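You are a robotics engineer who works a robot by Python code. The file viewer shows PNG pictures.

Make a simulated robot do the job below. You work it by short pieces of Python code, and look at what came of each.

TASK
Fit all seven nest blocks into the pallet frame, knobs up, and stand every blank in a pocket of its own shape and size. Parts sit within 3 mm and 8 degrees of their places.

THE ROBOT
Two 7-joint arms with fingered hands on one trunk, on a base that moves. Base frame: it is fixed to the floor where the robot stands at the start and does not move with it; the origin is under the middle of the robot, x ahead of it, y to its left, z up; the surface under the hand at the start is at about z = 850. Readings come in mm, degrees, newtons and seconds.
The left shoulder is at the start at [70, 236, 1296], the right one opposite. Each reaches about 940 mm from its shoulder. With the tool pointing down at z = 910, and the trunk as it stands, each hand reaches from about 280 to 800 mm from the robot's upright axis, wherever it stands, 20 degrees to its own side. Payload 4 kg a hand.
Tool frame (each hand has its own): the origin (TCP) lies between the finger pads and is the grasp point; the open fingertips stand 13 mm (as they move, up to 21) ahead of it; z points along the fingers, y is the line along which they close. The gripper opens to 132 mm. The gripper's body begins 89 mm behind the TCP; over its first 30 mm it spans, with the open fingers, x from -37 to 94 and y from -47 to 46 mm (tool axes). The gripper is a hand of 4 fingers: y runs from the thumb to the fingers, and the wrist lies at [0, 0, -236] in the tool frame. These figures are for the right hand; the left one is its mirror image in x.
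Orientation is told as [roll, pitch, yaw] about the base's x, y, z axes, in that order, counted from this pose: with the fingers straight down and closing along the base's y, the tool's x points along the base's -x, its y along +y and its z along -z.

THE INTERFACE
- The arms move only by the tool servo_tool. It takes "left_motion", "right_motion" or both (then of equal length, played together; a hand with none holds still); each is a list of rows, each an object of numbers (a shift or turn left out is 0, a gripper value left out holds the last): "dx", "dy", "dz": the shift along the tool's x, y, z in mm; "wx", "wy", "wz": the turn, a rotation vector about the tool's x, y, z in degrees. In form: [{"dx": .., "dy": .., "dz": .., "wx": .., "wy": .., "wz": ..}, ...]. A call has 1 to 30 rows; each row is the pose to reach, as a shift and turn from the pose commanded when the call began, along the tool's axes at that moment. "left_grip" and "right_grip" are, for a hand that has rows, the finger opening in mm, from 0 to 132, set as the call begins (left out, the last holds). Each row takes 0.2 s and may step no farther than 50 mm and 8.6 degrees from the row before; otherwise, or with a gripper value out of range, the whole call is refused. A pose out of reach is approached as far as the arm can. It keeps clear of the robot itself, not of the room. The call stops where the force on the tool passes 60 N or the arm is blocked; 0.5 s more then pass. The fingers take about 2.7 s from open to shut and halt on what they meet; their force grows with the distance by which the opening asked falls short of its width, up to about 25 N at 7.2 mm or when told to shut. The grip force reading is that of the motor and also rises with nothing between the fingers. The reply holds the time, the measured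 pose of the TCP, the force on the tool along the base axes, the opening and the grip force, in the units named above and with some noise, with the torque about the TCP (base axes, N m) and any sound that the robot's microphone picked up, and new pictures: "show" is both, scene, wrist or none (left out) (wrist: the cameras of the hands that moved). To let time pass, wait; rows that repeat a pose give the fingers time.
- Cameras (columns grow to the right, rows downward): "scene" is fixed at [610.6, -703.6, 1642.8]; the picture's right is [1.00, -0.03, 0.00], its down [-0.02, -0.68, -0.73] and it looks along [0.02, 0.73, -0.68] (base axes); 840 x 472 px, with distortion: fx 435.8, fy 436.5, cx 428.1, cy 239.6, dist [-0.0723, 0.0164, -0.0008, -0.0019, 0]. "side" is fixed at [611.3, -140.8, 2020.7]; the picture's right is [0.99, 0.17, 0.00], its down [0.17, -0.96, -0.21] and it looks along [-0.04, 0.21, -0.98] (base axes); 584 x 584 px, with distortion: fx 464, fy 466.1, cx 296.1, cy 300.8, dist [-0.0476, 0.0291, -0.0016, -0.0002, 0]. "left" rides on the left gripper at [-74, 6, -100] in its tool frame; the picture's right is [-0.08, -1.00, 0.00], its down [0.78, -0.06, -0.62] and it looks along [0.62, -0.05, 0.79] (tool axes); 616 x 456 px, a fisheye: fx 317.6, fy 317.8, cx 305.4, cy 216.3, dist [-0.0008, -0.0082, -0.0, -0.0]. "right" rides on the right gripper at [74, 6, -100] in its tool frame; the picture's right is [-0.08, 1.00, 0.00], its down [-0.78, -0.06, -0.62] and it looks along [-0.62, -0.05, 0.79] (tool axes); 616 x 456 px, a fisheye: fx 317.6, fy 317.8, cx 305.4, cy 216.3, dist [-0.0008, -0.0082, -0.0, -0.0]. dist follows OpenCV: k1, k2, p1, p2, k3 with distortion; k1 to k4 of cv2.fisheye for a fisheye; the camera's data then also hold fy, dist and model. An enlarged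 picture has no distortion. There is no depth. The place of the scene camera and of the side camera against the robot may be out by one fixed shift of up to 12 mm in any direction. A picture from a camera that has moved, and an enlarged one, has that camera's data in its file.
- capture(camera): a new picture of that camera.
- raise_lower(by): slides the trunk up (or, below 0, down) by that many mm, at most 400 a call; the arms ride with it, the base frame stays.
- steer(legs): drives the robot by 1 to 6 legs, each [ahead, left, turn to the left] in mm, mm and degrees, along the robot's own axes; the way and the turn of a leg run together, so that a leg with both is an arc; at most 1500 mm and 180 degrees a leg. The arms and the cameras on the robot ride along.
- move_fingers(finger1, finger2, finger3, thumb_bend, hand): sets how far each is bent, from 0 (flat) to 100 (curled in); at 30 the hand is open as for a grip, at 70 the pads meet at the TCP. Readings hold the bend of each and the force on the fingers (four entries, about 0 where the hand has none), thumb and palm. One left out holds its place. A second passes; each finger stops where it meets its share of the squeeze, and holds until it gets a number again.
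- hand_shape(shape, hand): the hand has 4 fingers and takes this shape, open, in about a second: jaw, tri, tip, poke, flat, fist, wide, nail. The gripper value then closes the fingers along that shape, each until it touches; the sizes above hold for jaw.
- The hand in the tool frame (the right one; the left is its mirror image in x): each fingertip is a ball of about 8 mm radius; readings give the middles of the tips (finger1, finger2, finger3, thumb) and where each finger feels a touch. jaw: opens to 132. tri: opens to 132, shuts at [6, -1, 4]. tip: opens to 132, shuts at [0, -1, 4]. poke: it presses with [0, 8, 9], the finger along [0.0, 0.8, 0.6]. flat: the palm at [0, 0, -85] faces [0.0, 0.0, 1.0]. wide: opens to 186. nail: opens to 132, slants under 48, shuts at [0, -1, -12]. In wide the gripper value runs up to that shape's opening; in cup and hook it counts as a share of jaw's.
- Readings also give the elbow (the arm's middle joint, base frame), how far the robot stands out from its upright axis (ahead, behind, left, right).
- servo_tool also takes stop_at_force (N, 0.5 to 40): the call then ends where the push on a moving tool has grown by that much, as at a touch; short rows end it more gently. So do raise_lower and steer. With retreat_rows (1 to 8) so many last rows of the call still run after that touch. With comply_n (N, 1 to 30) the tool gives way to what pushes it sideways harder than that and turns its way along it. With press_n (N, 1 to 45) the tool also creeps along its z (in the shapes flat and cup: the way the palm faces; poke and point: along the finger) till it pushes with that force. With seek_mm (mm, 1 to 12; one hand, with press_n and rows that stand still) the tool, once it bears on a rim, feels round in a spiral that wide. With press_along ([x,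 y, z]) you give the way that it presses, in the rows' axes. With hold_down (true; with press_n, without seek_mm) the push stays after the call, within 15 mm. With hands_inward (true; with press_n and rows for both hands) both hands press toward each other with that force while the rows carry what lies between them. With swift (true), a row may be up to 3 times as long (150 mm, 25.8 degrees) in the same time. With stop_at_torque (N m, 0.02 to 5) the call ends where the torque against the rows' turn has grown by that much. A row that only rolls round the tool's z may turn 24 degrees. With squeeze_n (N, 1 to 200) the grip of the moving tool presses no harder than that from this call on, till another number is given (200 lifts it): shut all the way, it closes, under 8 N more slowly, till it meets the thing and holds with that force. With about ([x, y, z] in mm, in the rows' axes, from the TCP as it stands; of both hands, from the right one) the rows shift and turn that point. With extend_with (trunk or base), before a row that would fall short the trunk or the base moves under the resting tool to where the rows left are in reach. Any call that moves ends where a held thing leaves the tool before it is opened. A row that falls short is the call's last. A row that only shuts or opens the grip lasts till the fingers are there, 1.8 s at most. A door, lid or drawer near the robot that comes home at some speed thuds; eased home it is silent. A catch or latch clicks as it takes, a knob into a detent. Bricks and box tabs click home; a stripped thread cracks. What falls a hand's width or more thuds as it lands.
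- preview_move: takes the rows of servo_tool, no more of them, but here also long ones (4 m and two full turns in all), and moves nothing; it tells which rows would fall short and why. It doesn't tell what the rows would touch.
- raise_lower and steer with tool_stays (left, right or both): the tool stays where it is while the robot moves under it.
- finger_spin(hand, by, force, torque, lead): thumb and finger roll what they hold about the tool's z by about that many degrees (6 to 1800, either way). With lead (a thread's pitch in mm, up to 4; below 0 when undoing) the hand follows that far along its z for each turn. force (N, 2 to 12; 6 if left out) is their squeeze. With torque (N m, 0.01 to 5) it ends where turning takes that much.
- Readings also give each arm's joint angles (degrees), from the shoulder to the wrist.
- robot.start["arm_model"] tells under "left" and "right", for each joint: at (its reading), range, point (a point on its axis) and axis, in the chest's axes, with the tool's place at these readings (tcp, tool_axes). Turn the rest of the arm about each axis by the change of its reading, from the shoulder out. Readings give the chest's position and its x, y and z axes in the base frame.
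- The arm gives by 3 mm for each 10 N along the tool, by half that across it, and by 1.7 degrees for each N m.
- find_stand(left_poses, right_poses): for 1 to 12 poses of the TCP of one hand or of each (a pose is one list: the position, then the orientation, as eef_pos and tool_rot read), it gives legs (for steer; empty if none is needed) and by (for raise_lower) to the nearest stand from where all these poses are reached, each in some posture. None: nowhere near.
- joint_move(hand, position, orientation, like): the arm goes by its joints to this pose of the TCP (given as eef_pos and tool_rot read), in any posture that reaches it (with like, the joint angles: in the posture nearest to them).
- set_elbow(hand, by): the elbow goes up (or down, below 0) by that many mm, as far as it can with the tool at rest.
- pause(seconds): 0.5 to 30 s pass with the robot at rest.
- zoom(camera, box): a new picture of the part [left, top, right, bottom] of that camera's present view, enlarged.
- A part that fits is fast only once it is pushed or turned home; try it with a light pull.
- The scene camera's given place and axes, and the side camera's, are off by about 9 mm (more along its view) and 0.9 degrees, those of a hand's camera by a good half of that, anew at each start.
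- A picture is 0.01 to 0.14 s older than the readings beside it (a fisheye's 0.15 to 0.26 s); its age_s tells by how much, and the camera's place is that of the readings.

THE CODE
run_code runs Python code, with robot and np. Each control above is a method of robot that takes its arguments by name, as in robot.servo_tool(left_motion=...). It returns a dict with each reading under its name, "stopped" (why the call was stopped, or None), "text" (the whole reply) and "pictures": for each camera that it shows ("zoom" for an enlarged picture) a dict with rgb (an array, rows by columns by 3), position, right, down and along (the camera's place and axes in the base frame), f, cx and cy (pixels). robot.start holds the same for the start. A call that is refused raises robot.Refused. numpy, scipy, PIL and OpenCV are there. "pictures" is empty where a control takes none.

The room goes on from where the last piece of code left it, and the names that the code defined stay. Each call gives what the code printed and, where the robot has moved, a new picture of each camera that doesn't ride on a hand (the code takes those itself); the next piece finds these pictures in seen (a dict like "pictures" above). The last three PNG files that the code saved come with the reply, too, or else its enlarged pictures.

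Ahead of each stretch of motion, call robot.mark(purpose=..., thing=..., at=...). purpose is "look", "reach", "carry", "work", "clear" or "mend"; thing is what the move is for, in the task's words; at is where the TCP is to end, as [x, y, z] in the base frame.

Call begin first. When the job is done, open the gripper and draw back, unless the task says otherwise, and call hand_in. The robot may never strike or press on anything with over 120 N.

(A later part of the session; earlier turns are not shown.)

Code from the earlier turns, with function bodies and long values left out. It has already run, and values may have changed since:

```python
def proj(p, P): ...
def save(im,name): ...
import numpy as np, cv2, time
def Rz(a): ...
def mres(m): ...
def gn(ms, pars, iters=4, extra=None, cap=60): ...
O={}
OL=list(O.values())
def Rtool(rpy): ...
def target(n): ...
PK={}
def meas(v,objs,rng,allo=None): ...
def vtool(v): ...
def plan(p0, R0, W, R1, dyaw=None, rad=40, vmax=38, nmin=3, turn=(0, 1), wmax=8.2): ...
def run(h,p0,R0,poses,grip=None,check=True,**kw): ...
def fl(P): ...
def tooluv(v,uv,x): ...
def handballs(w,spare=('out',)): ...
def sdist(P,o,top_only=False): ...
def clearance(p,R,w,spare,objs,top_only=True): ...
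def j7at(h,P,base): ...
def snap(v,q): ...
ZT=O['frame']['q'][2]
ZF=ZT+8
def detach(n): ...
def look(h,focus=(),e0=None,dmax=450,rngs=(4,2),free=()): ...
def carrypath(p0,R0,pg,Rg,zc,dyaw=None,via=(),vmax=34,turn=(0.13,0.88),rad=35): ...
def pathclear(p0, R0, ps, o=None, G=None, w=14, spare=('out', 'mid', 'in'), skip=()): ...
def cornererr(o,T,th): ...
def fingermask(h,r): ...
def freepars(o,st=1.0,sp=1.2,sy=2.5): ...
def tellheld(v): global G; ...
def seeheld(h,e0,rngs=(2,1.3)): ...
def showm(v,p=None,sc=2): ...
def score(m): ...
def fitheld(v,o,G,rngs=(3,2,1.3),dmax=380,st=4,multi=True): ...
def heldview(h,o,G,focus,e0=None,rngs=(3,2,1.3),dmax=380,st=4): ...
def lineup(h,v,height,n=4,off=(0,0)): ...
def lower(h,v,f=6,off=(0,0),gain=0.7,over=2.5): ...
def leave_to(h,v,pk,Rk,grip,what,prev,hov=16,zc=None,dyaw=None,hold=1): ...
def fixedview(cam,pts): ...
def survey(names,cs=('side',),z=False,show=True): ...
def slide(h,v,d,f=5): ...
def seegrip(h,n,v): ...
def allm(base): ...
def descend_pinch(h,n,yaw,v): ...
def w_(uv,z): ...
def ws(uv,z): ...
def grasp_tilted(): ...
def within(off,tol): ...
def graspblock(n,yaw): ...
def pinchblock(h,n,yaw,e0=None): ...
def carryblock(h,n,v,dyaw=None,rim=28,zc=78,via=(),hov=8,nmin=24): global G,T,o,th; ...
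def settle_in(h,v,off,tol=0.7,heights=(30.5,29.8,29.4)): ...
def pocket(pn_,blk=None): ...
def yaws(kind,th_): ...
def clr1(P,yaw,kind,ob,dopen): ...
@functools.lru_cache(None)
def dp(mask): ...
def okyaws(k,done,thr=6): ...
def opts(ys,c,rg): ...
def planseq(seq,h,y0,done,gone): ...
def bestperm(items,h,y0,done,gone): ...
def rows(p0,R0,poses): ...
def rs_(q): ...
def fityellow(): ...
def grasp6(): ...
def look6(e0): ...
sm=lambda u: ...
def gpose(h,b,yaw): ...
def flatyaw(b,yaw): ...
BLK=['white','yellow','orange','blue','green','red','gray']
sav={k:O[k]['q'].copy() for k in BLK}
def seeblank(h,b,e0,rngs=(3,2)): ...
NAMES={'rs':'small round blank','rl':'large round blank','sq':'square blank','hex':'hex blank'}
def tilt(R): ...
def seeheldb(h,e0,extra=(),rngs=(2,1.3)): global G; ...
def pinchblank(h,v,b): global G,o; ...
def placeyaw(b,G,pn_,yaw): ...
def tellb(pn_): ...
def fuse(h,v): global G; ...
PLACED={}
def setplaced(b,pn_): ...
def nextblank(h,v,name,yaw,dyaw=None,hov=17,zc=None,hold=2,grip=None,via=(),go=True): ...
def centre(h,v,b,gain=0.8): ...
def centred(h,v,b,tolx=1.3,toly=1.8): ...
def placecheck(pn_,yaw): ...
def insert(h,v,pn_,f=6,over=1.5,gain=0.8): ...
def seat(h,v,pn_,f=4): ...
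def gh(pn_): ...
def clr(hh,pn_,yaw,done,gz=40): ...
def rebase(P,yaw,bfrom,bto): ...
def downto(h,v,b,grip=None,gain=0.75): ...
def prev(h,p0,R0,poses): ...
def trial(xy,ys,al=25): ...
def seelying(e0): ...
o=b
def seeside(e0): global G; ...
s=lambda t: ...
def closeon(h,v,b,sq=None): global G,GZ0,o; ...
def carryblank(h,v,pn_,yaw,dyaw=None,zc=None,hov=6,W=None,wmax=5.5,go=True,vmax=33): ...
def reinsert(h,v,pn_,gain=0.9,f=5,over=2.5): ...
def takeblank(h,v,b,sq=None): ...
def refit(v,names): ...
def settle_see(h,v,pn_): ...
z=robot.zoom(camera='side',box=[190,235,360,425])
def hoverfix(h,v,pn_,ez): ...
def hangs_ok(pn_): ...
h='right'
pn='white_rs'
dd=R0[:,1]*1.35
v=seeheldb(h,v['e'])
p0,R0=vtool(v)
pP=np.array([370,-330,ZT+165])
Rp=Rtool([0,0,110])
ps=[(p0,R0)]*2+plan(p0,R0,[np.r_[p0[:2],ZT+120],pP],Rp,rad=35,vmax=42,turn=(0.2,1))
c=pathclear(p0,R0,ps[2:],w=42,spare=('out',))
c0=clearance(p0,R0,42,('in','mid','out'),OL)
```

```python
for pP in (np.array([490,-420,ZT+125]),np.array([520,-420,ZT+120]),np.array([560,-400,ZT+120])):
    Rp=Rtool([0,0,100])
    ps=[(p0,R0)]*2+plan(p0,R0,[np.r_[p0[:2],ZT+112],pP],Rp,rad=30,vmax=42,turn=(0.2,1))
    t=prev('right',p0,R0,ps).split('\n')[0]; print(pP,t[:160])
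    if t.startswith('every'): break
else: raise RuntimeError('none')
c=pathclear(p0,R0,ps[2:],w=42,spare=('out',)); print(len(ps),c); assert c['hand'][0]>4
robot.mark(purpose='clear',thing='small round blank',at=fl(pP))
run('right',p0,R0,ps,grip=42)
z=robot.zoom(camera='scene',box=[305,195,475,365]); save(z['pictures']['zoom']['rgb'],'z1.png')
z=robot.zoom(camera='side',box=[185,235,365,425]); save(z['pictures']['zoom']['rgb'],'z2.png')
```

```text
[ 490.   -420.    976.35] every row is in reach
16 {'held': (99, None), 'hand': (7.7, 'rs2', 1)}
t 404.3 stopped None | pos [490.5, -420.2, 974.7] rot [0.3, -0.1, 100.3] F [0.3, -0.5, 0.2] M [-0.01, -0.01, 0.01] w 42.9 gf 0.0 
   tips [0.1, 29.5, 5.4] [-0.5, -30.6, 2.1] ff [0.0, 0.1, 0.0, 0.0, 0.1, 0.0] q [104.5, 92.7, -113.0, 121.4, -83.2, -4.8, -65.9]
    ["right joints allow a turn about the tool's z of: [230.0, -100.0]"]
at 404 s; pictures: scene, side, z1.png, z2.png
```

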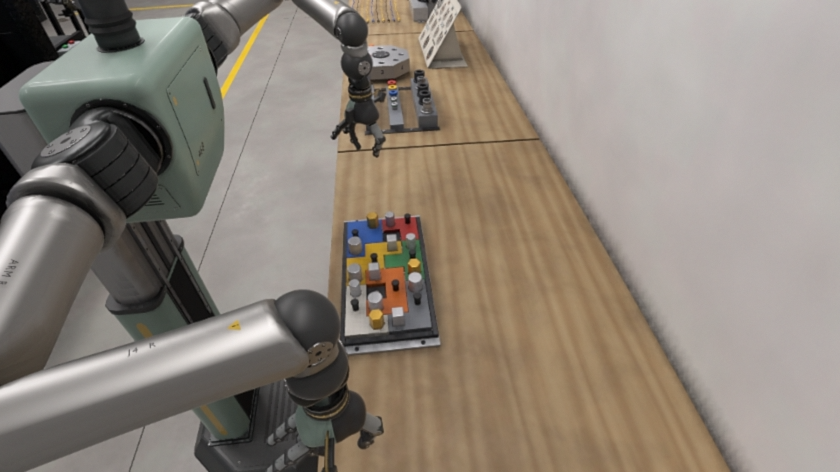

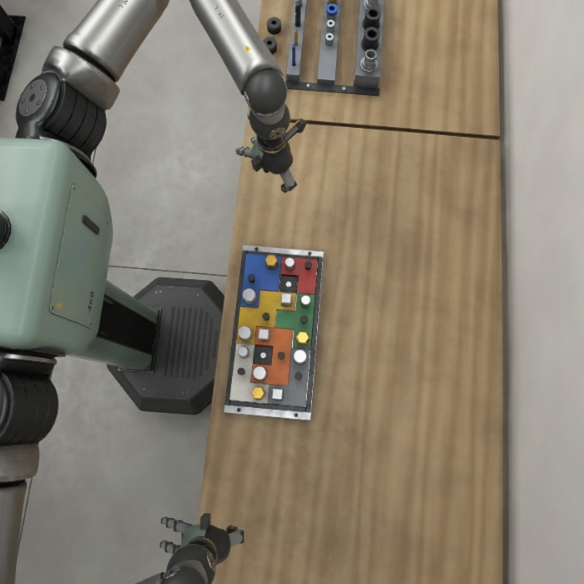

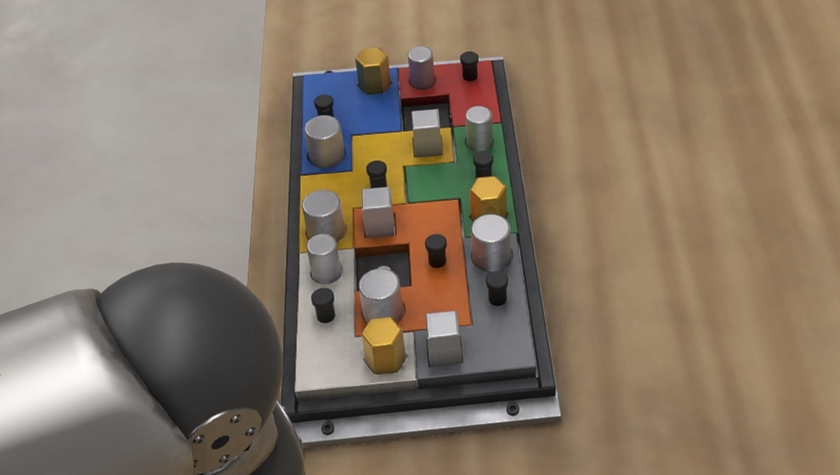

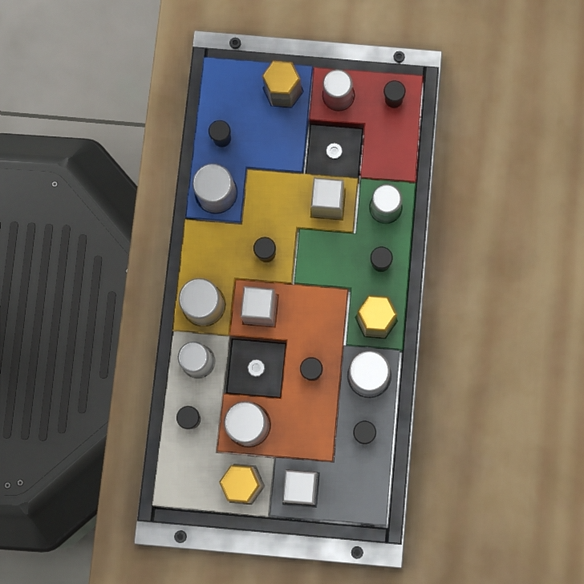

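```python
vv=survey(BLK,cs=('side','scene'),z=True)
for k in BLK: O[k]['q'][2:5]=[ZF,0,0]
for k,p_ in PLACED.items(): setplaced(O[k],p_)
bl=[O[k] for k in PLACED]
vv=[fixedview(c,[a['q'][:3]+[0,0,30] for a in bl]) for c in ('side','scene')]
for rng in (2.5,1.5,0.8):
    m=[a for w in vv for a in meas(w,bl,rng)]
    gn(m,[([a['q']],i,a['q'][i],(2,2,3,1,1,2)[i],lambda m,a=a:m['o'] is a) for a in bl for i in (0,1,2,5) if not(i==5 and a['kind'] in('rs','rl'))],3,cap=200)
for k,p_ in PLACED.items():
    a=O[k]; Tp,tp=pocket(p_); per={'sq':90,'hex':60}.get(a['kind'])
    print(k,p_,'off',np.round(a['q'][:3]-Tp,1),'turn',round((a['q'][5]-tp+per/2)%per-per/2,1) if per else '-',[(len(x['w']),round(float(np.median(np.abs(mres(x)))),2)) for x in m if x['o'] is a])
print(len(PLACED),len(set(PLACED.values())),all(O[k]['kind']==PK[p_]['kind'] for k,p_ in PLACED.items()))
z=robot.zoom(camera='scene',box=[330,205,440,280]); save(z['pictures']['zoom']['rgb'],'z1.png')
z=robot.zoom(camera='scene',box=[330,262,445,345]); save(z['pictures']['zoom']['rgb'],'z2.png')
```

```text
white off [-0.3   0.38] turn -0.35 z 8.2 [0.12 0.06] [('side', 102, 0.03), ('scene', 102, 0.03)]
yellow off [-0.83  0.33] turn 0.13 z 7.72 [0.16 0.1 ] [('side', 50, 0.07), ('scene', 45, 0.07)]
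orange off [-0.89  0.2 ] turn -0.08 z 7.82 [-0.16  0.03] [('side', 48, 0.04), ('scene', 51, 0.07)]
blue off [-0.88  0.92] turn -0.01 z 7.66 [-0.07 -0.03] [('side', 89, 0.06), ('scene', 79, 0.07)]
green off [0.45 0.56] turn 0.07 z 8.1 [ 0.07 -0.21] [('side', 67, 0.02), ('scene', 62, 0.03)]
red off [-0.08  0.65] turn 0.4 z 7.48 [-0.11 -0.32] [('side', 113, 0.2), ('scene', 83, 0.06)]
gray off [-0.88  2.07] turn 0.65 z 8.57 [ 1.14 -0.26] [('side', 102, 0.2), ('scene', 100, 0.22)]
rs3 green_rs off [ 0.4 -1.5  1.5] turn - [(27, 0.26), (59, 0.09)]
rl3 gray_rl off [-0.1 -2.   1.7] turn - [(18, 0.24), (58, 0.14)]
sq3 gray_sq off [-0.5 -0.7  0.7] turn -0.3 [(18, 0.47), (57, 0.17)]
hex2 green_hex off [ 0.2 -0.2  0.4] turn 0.5 [(18, 0.15), (61, 0.17)]
sq1 yellow_sq off [0.1 0.1 0.2] turn -0.2 [(27, 0.02), (57, 0.12)]
sq2 orange_sq off [-0.3  0.2  0.5] turn -0.3 [(27, 0.06), (39, 0.06)]
hex1 blue_hex off [ 0.1  0.2 -0.1] turn 0.0 [(50, 0.1), (60, 0.08)]
rs1 red_rs off [-0.6 -1.1  0.6] turn - [(58, 0.27), (58, 0.11)]
rl2 yellow_rl off [-0.2  0.   0.3] turn - [(29, 0.17), (58, 0.08)]
rl1 blue_rl off [ 0.6 -0.1  0.5] turn - [(30, 0.29), (57, 0.13)]
hex3 white_hex off [-0.  -0.5  0.1] turn 0.4 [(17, 0.13), (61, 0.08)]
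rl4 orange_rl off [-0.2 -1.1  1.4] turn - [(19, 0.21), (59, 0.2)]
rs2 white_rs off [-0.1 -1.1  1.3] turn - [(26, 0.18), (58, 0.07)]
13 13 True
at 404 s; pictures: z1.png, z2.png
```

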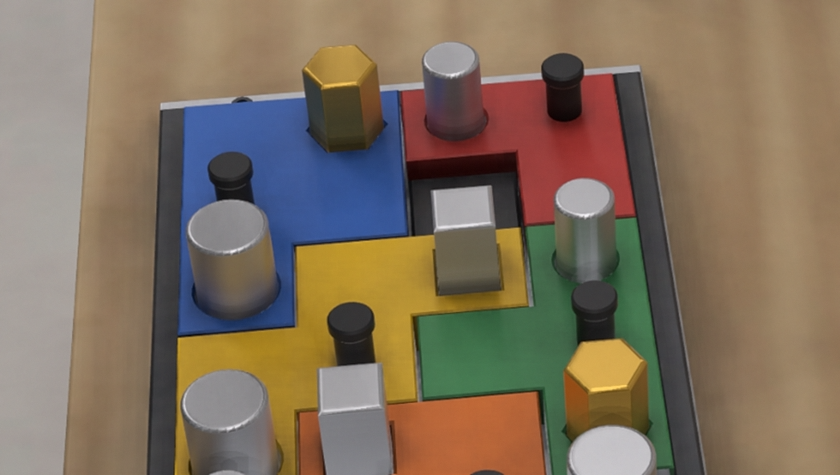

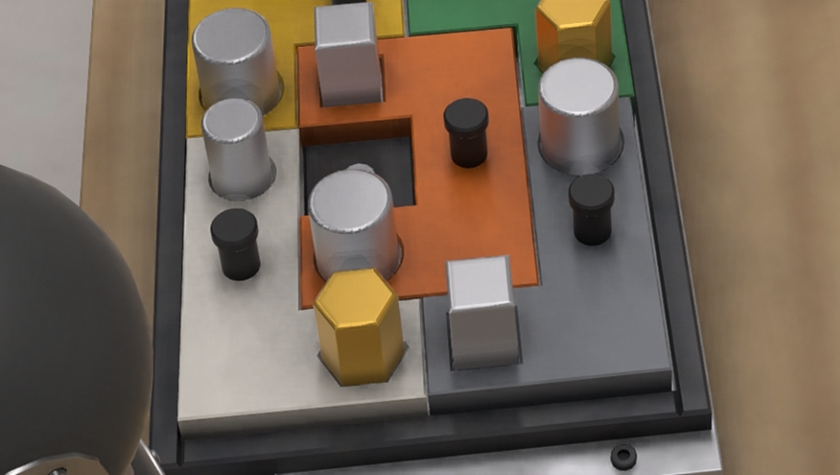

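```python
for k,p_ in PLACED.items(): setplaced(O[k],p_)
O['gray']['q'][:2]=sav['gray'][:2]; O['gray']['q'][5]=sav['gray'][5]
for k,p_ in PLACED.items(): setplaced(O[k],p_)
P=np.array([555,-140,ZT+28])
w=look('right',[(P,110)],e0=np.array([1,3,0.5,0,0,0.]),rngs=(5,3,2))
pic=robot.capture(camera='right')['pictures']['right']; uv=proj(pic,P) if True else None
uv=np.array(uv).ravel()[:2]; print(uv)
z=robot.zoom(camera='right',box=[int(uv[0]-65),int(uv[1]-45),int(uv[0]+65),int(uv[1]+45)]); save(z['pictures']['zoom']['rgb'],'z1.png')
save(showm(w,w['pics'][-1],1),'a.png')
g2=O['gray']; q0=g2['q'].copy(); vs=[w]+[fixedview(c,[g2['q'][:3]+[0,0,20]]) for c in ('side',)]
for rng in (1.5,0.8):
    m=[a for x in vs for a in meas(x,[g2],rng)]
    gn(m,[([g2['q']],i,g2['q'][i],(1,1,1,1,1,2)[i],lambda m:True) for i in range(6)],3,cap=200)
Tn,tn=target('gray'); print('gray off',((g2['q'][:3]-Tn)@Rz(O['frame']['q'][5])),'tilt',g2['q'][3:5],'turn',round((g2['q'][5]-tn+180)%360-180,2),[(a['v']['cam'],len(a['w']),round(float(np.median(np.abs(mres(a)))),2)) for a in m])
```

```text
[('hex3', 60, 0.2), ('sq3', 60, 0.19)]
e [ 0.68  0.11 -0.16 -0.   -0.   -0.02]
[230.55 338.24]
gray off [-1.31  1.9   1.02] tilt [0.55 0.3 ] turn 0.28 [('right', 69, 0.18), ('side', 103, 0.04)]
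at 404 s; pictures: z1.png, a.png
```

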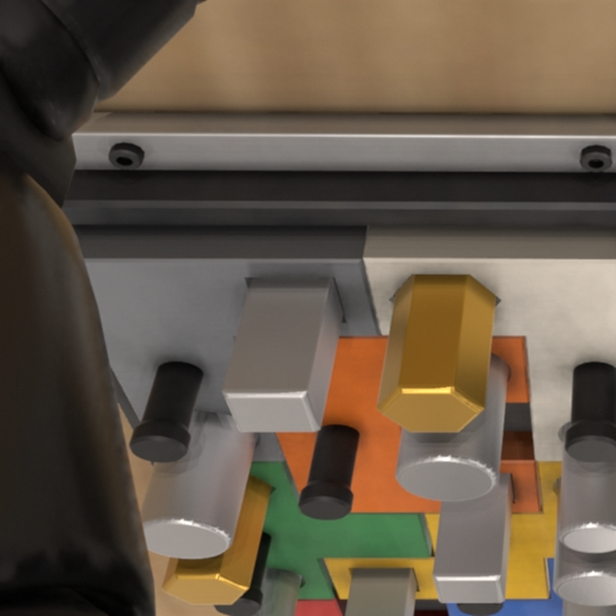

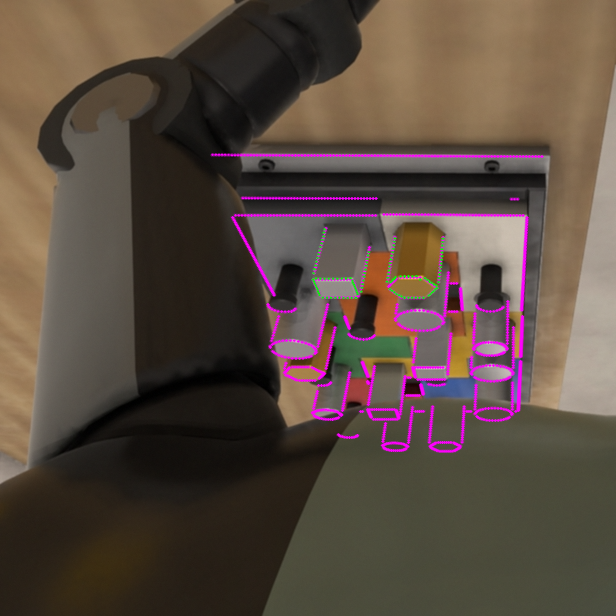

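Request:
hand_in()

```text
Handed in.
```

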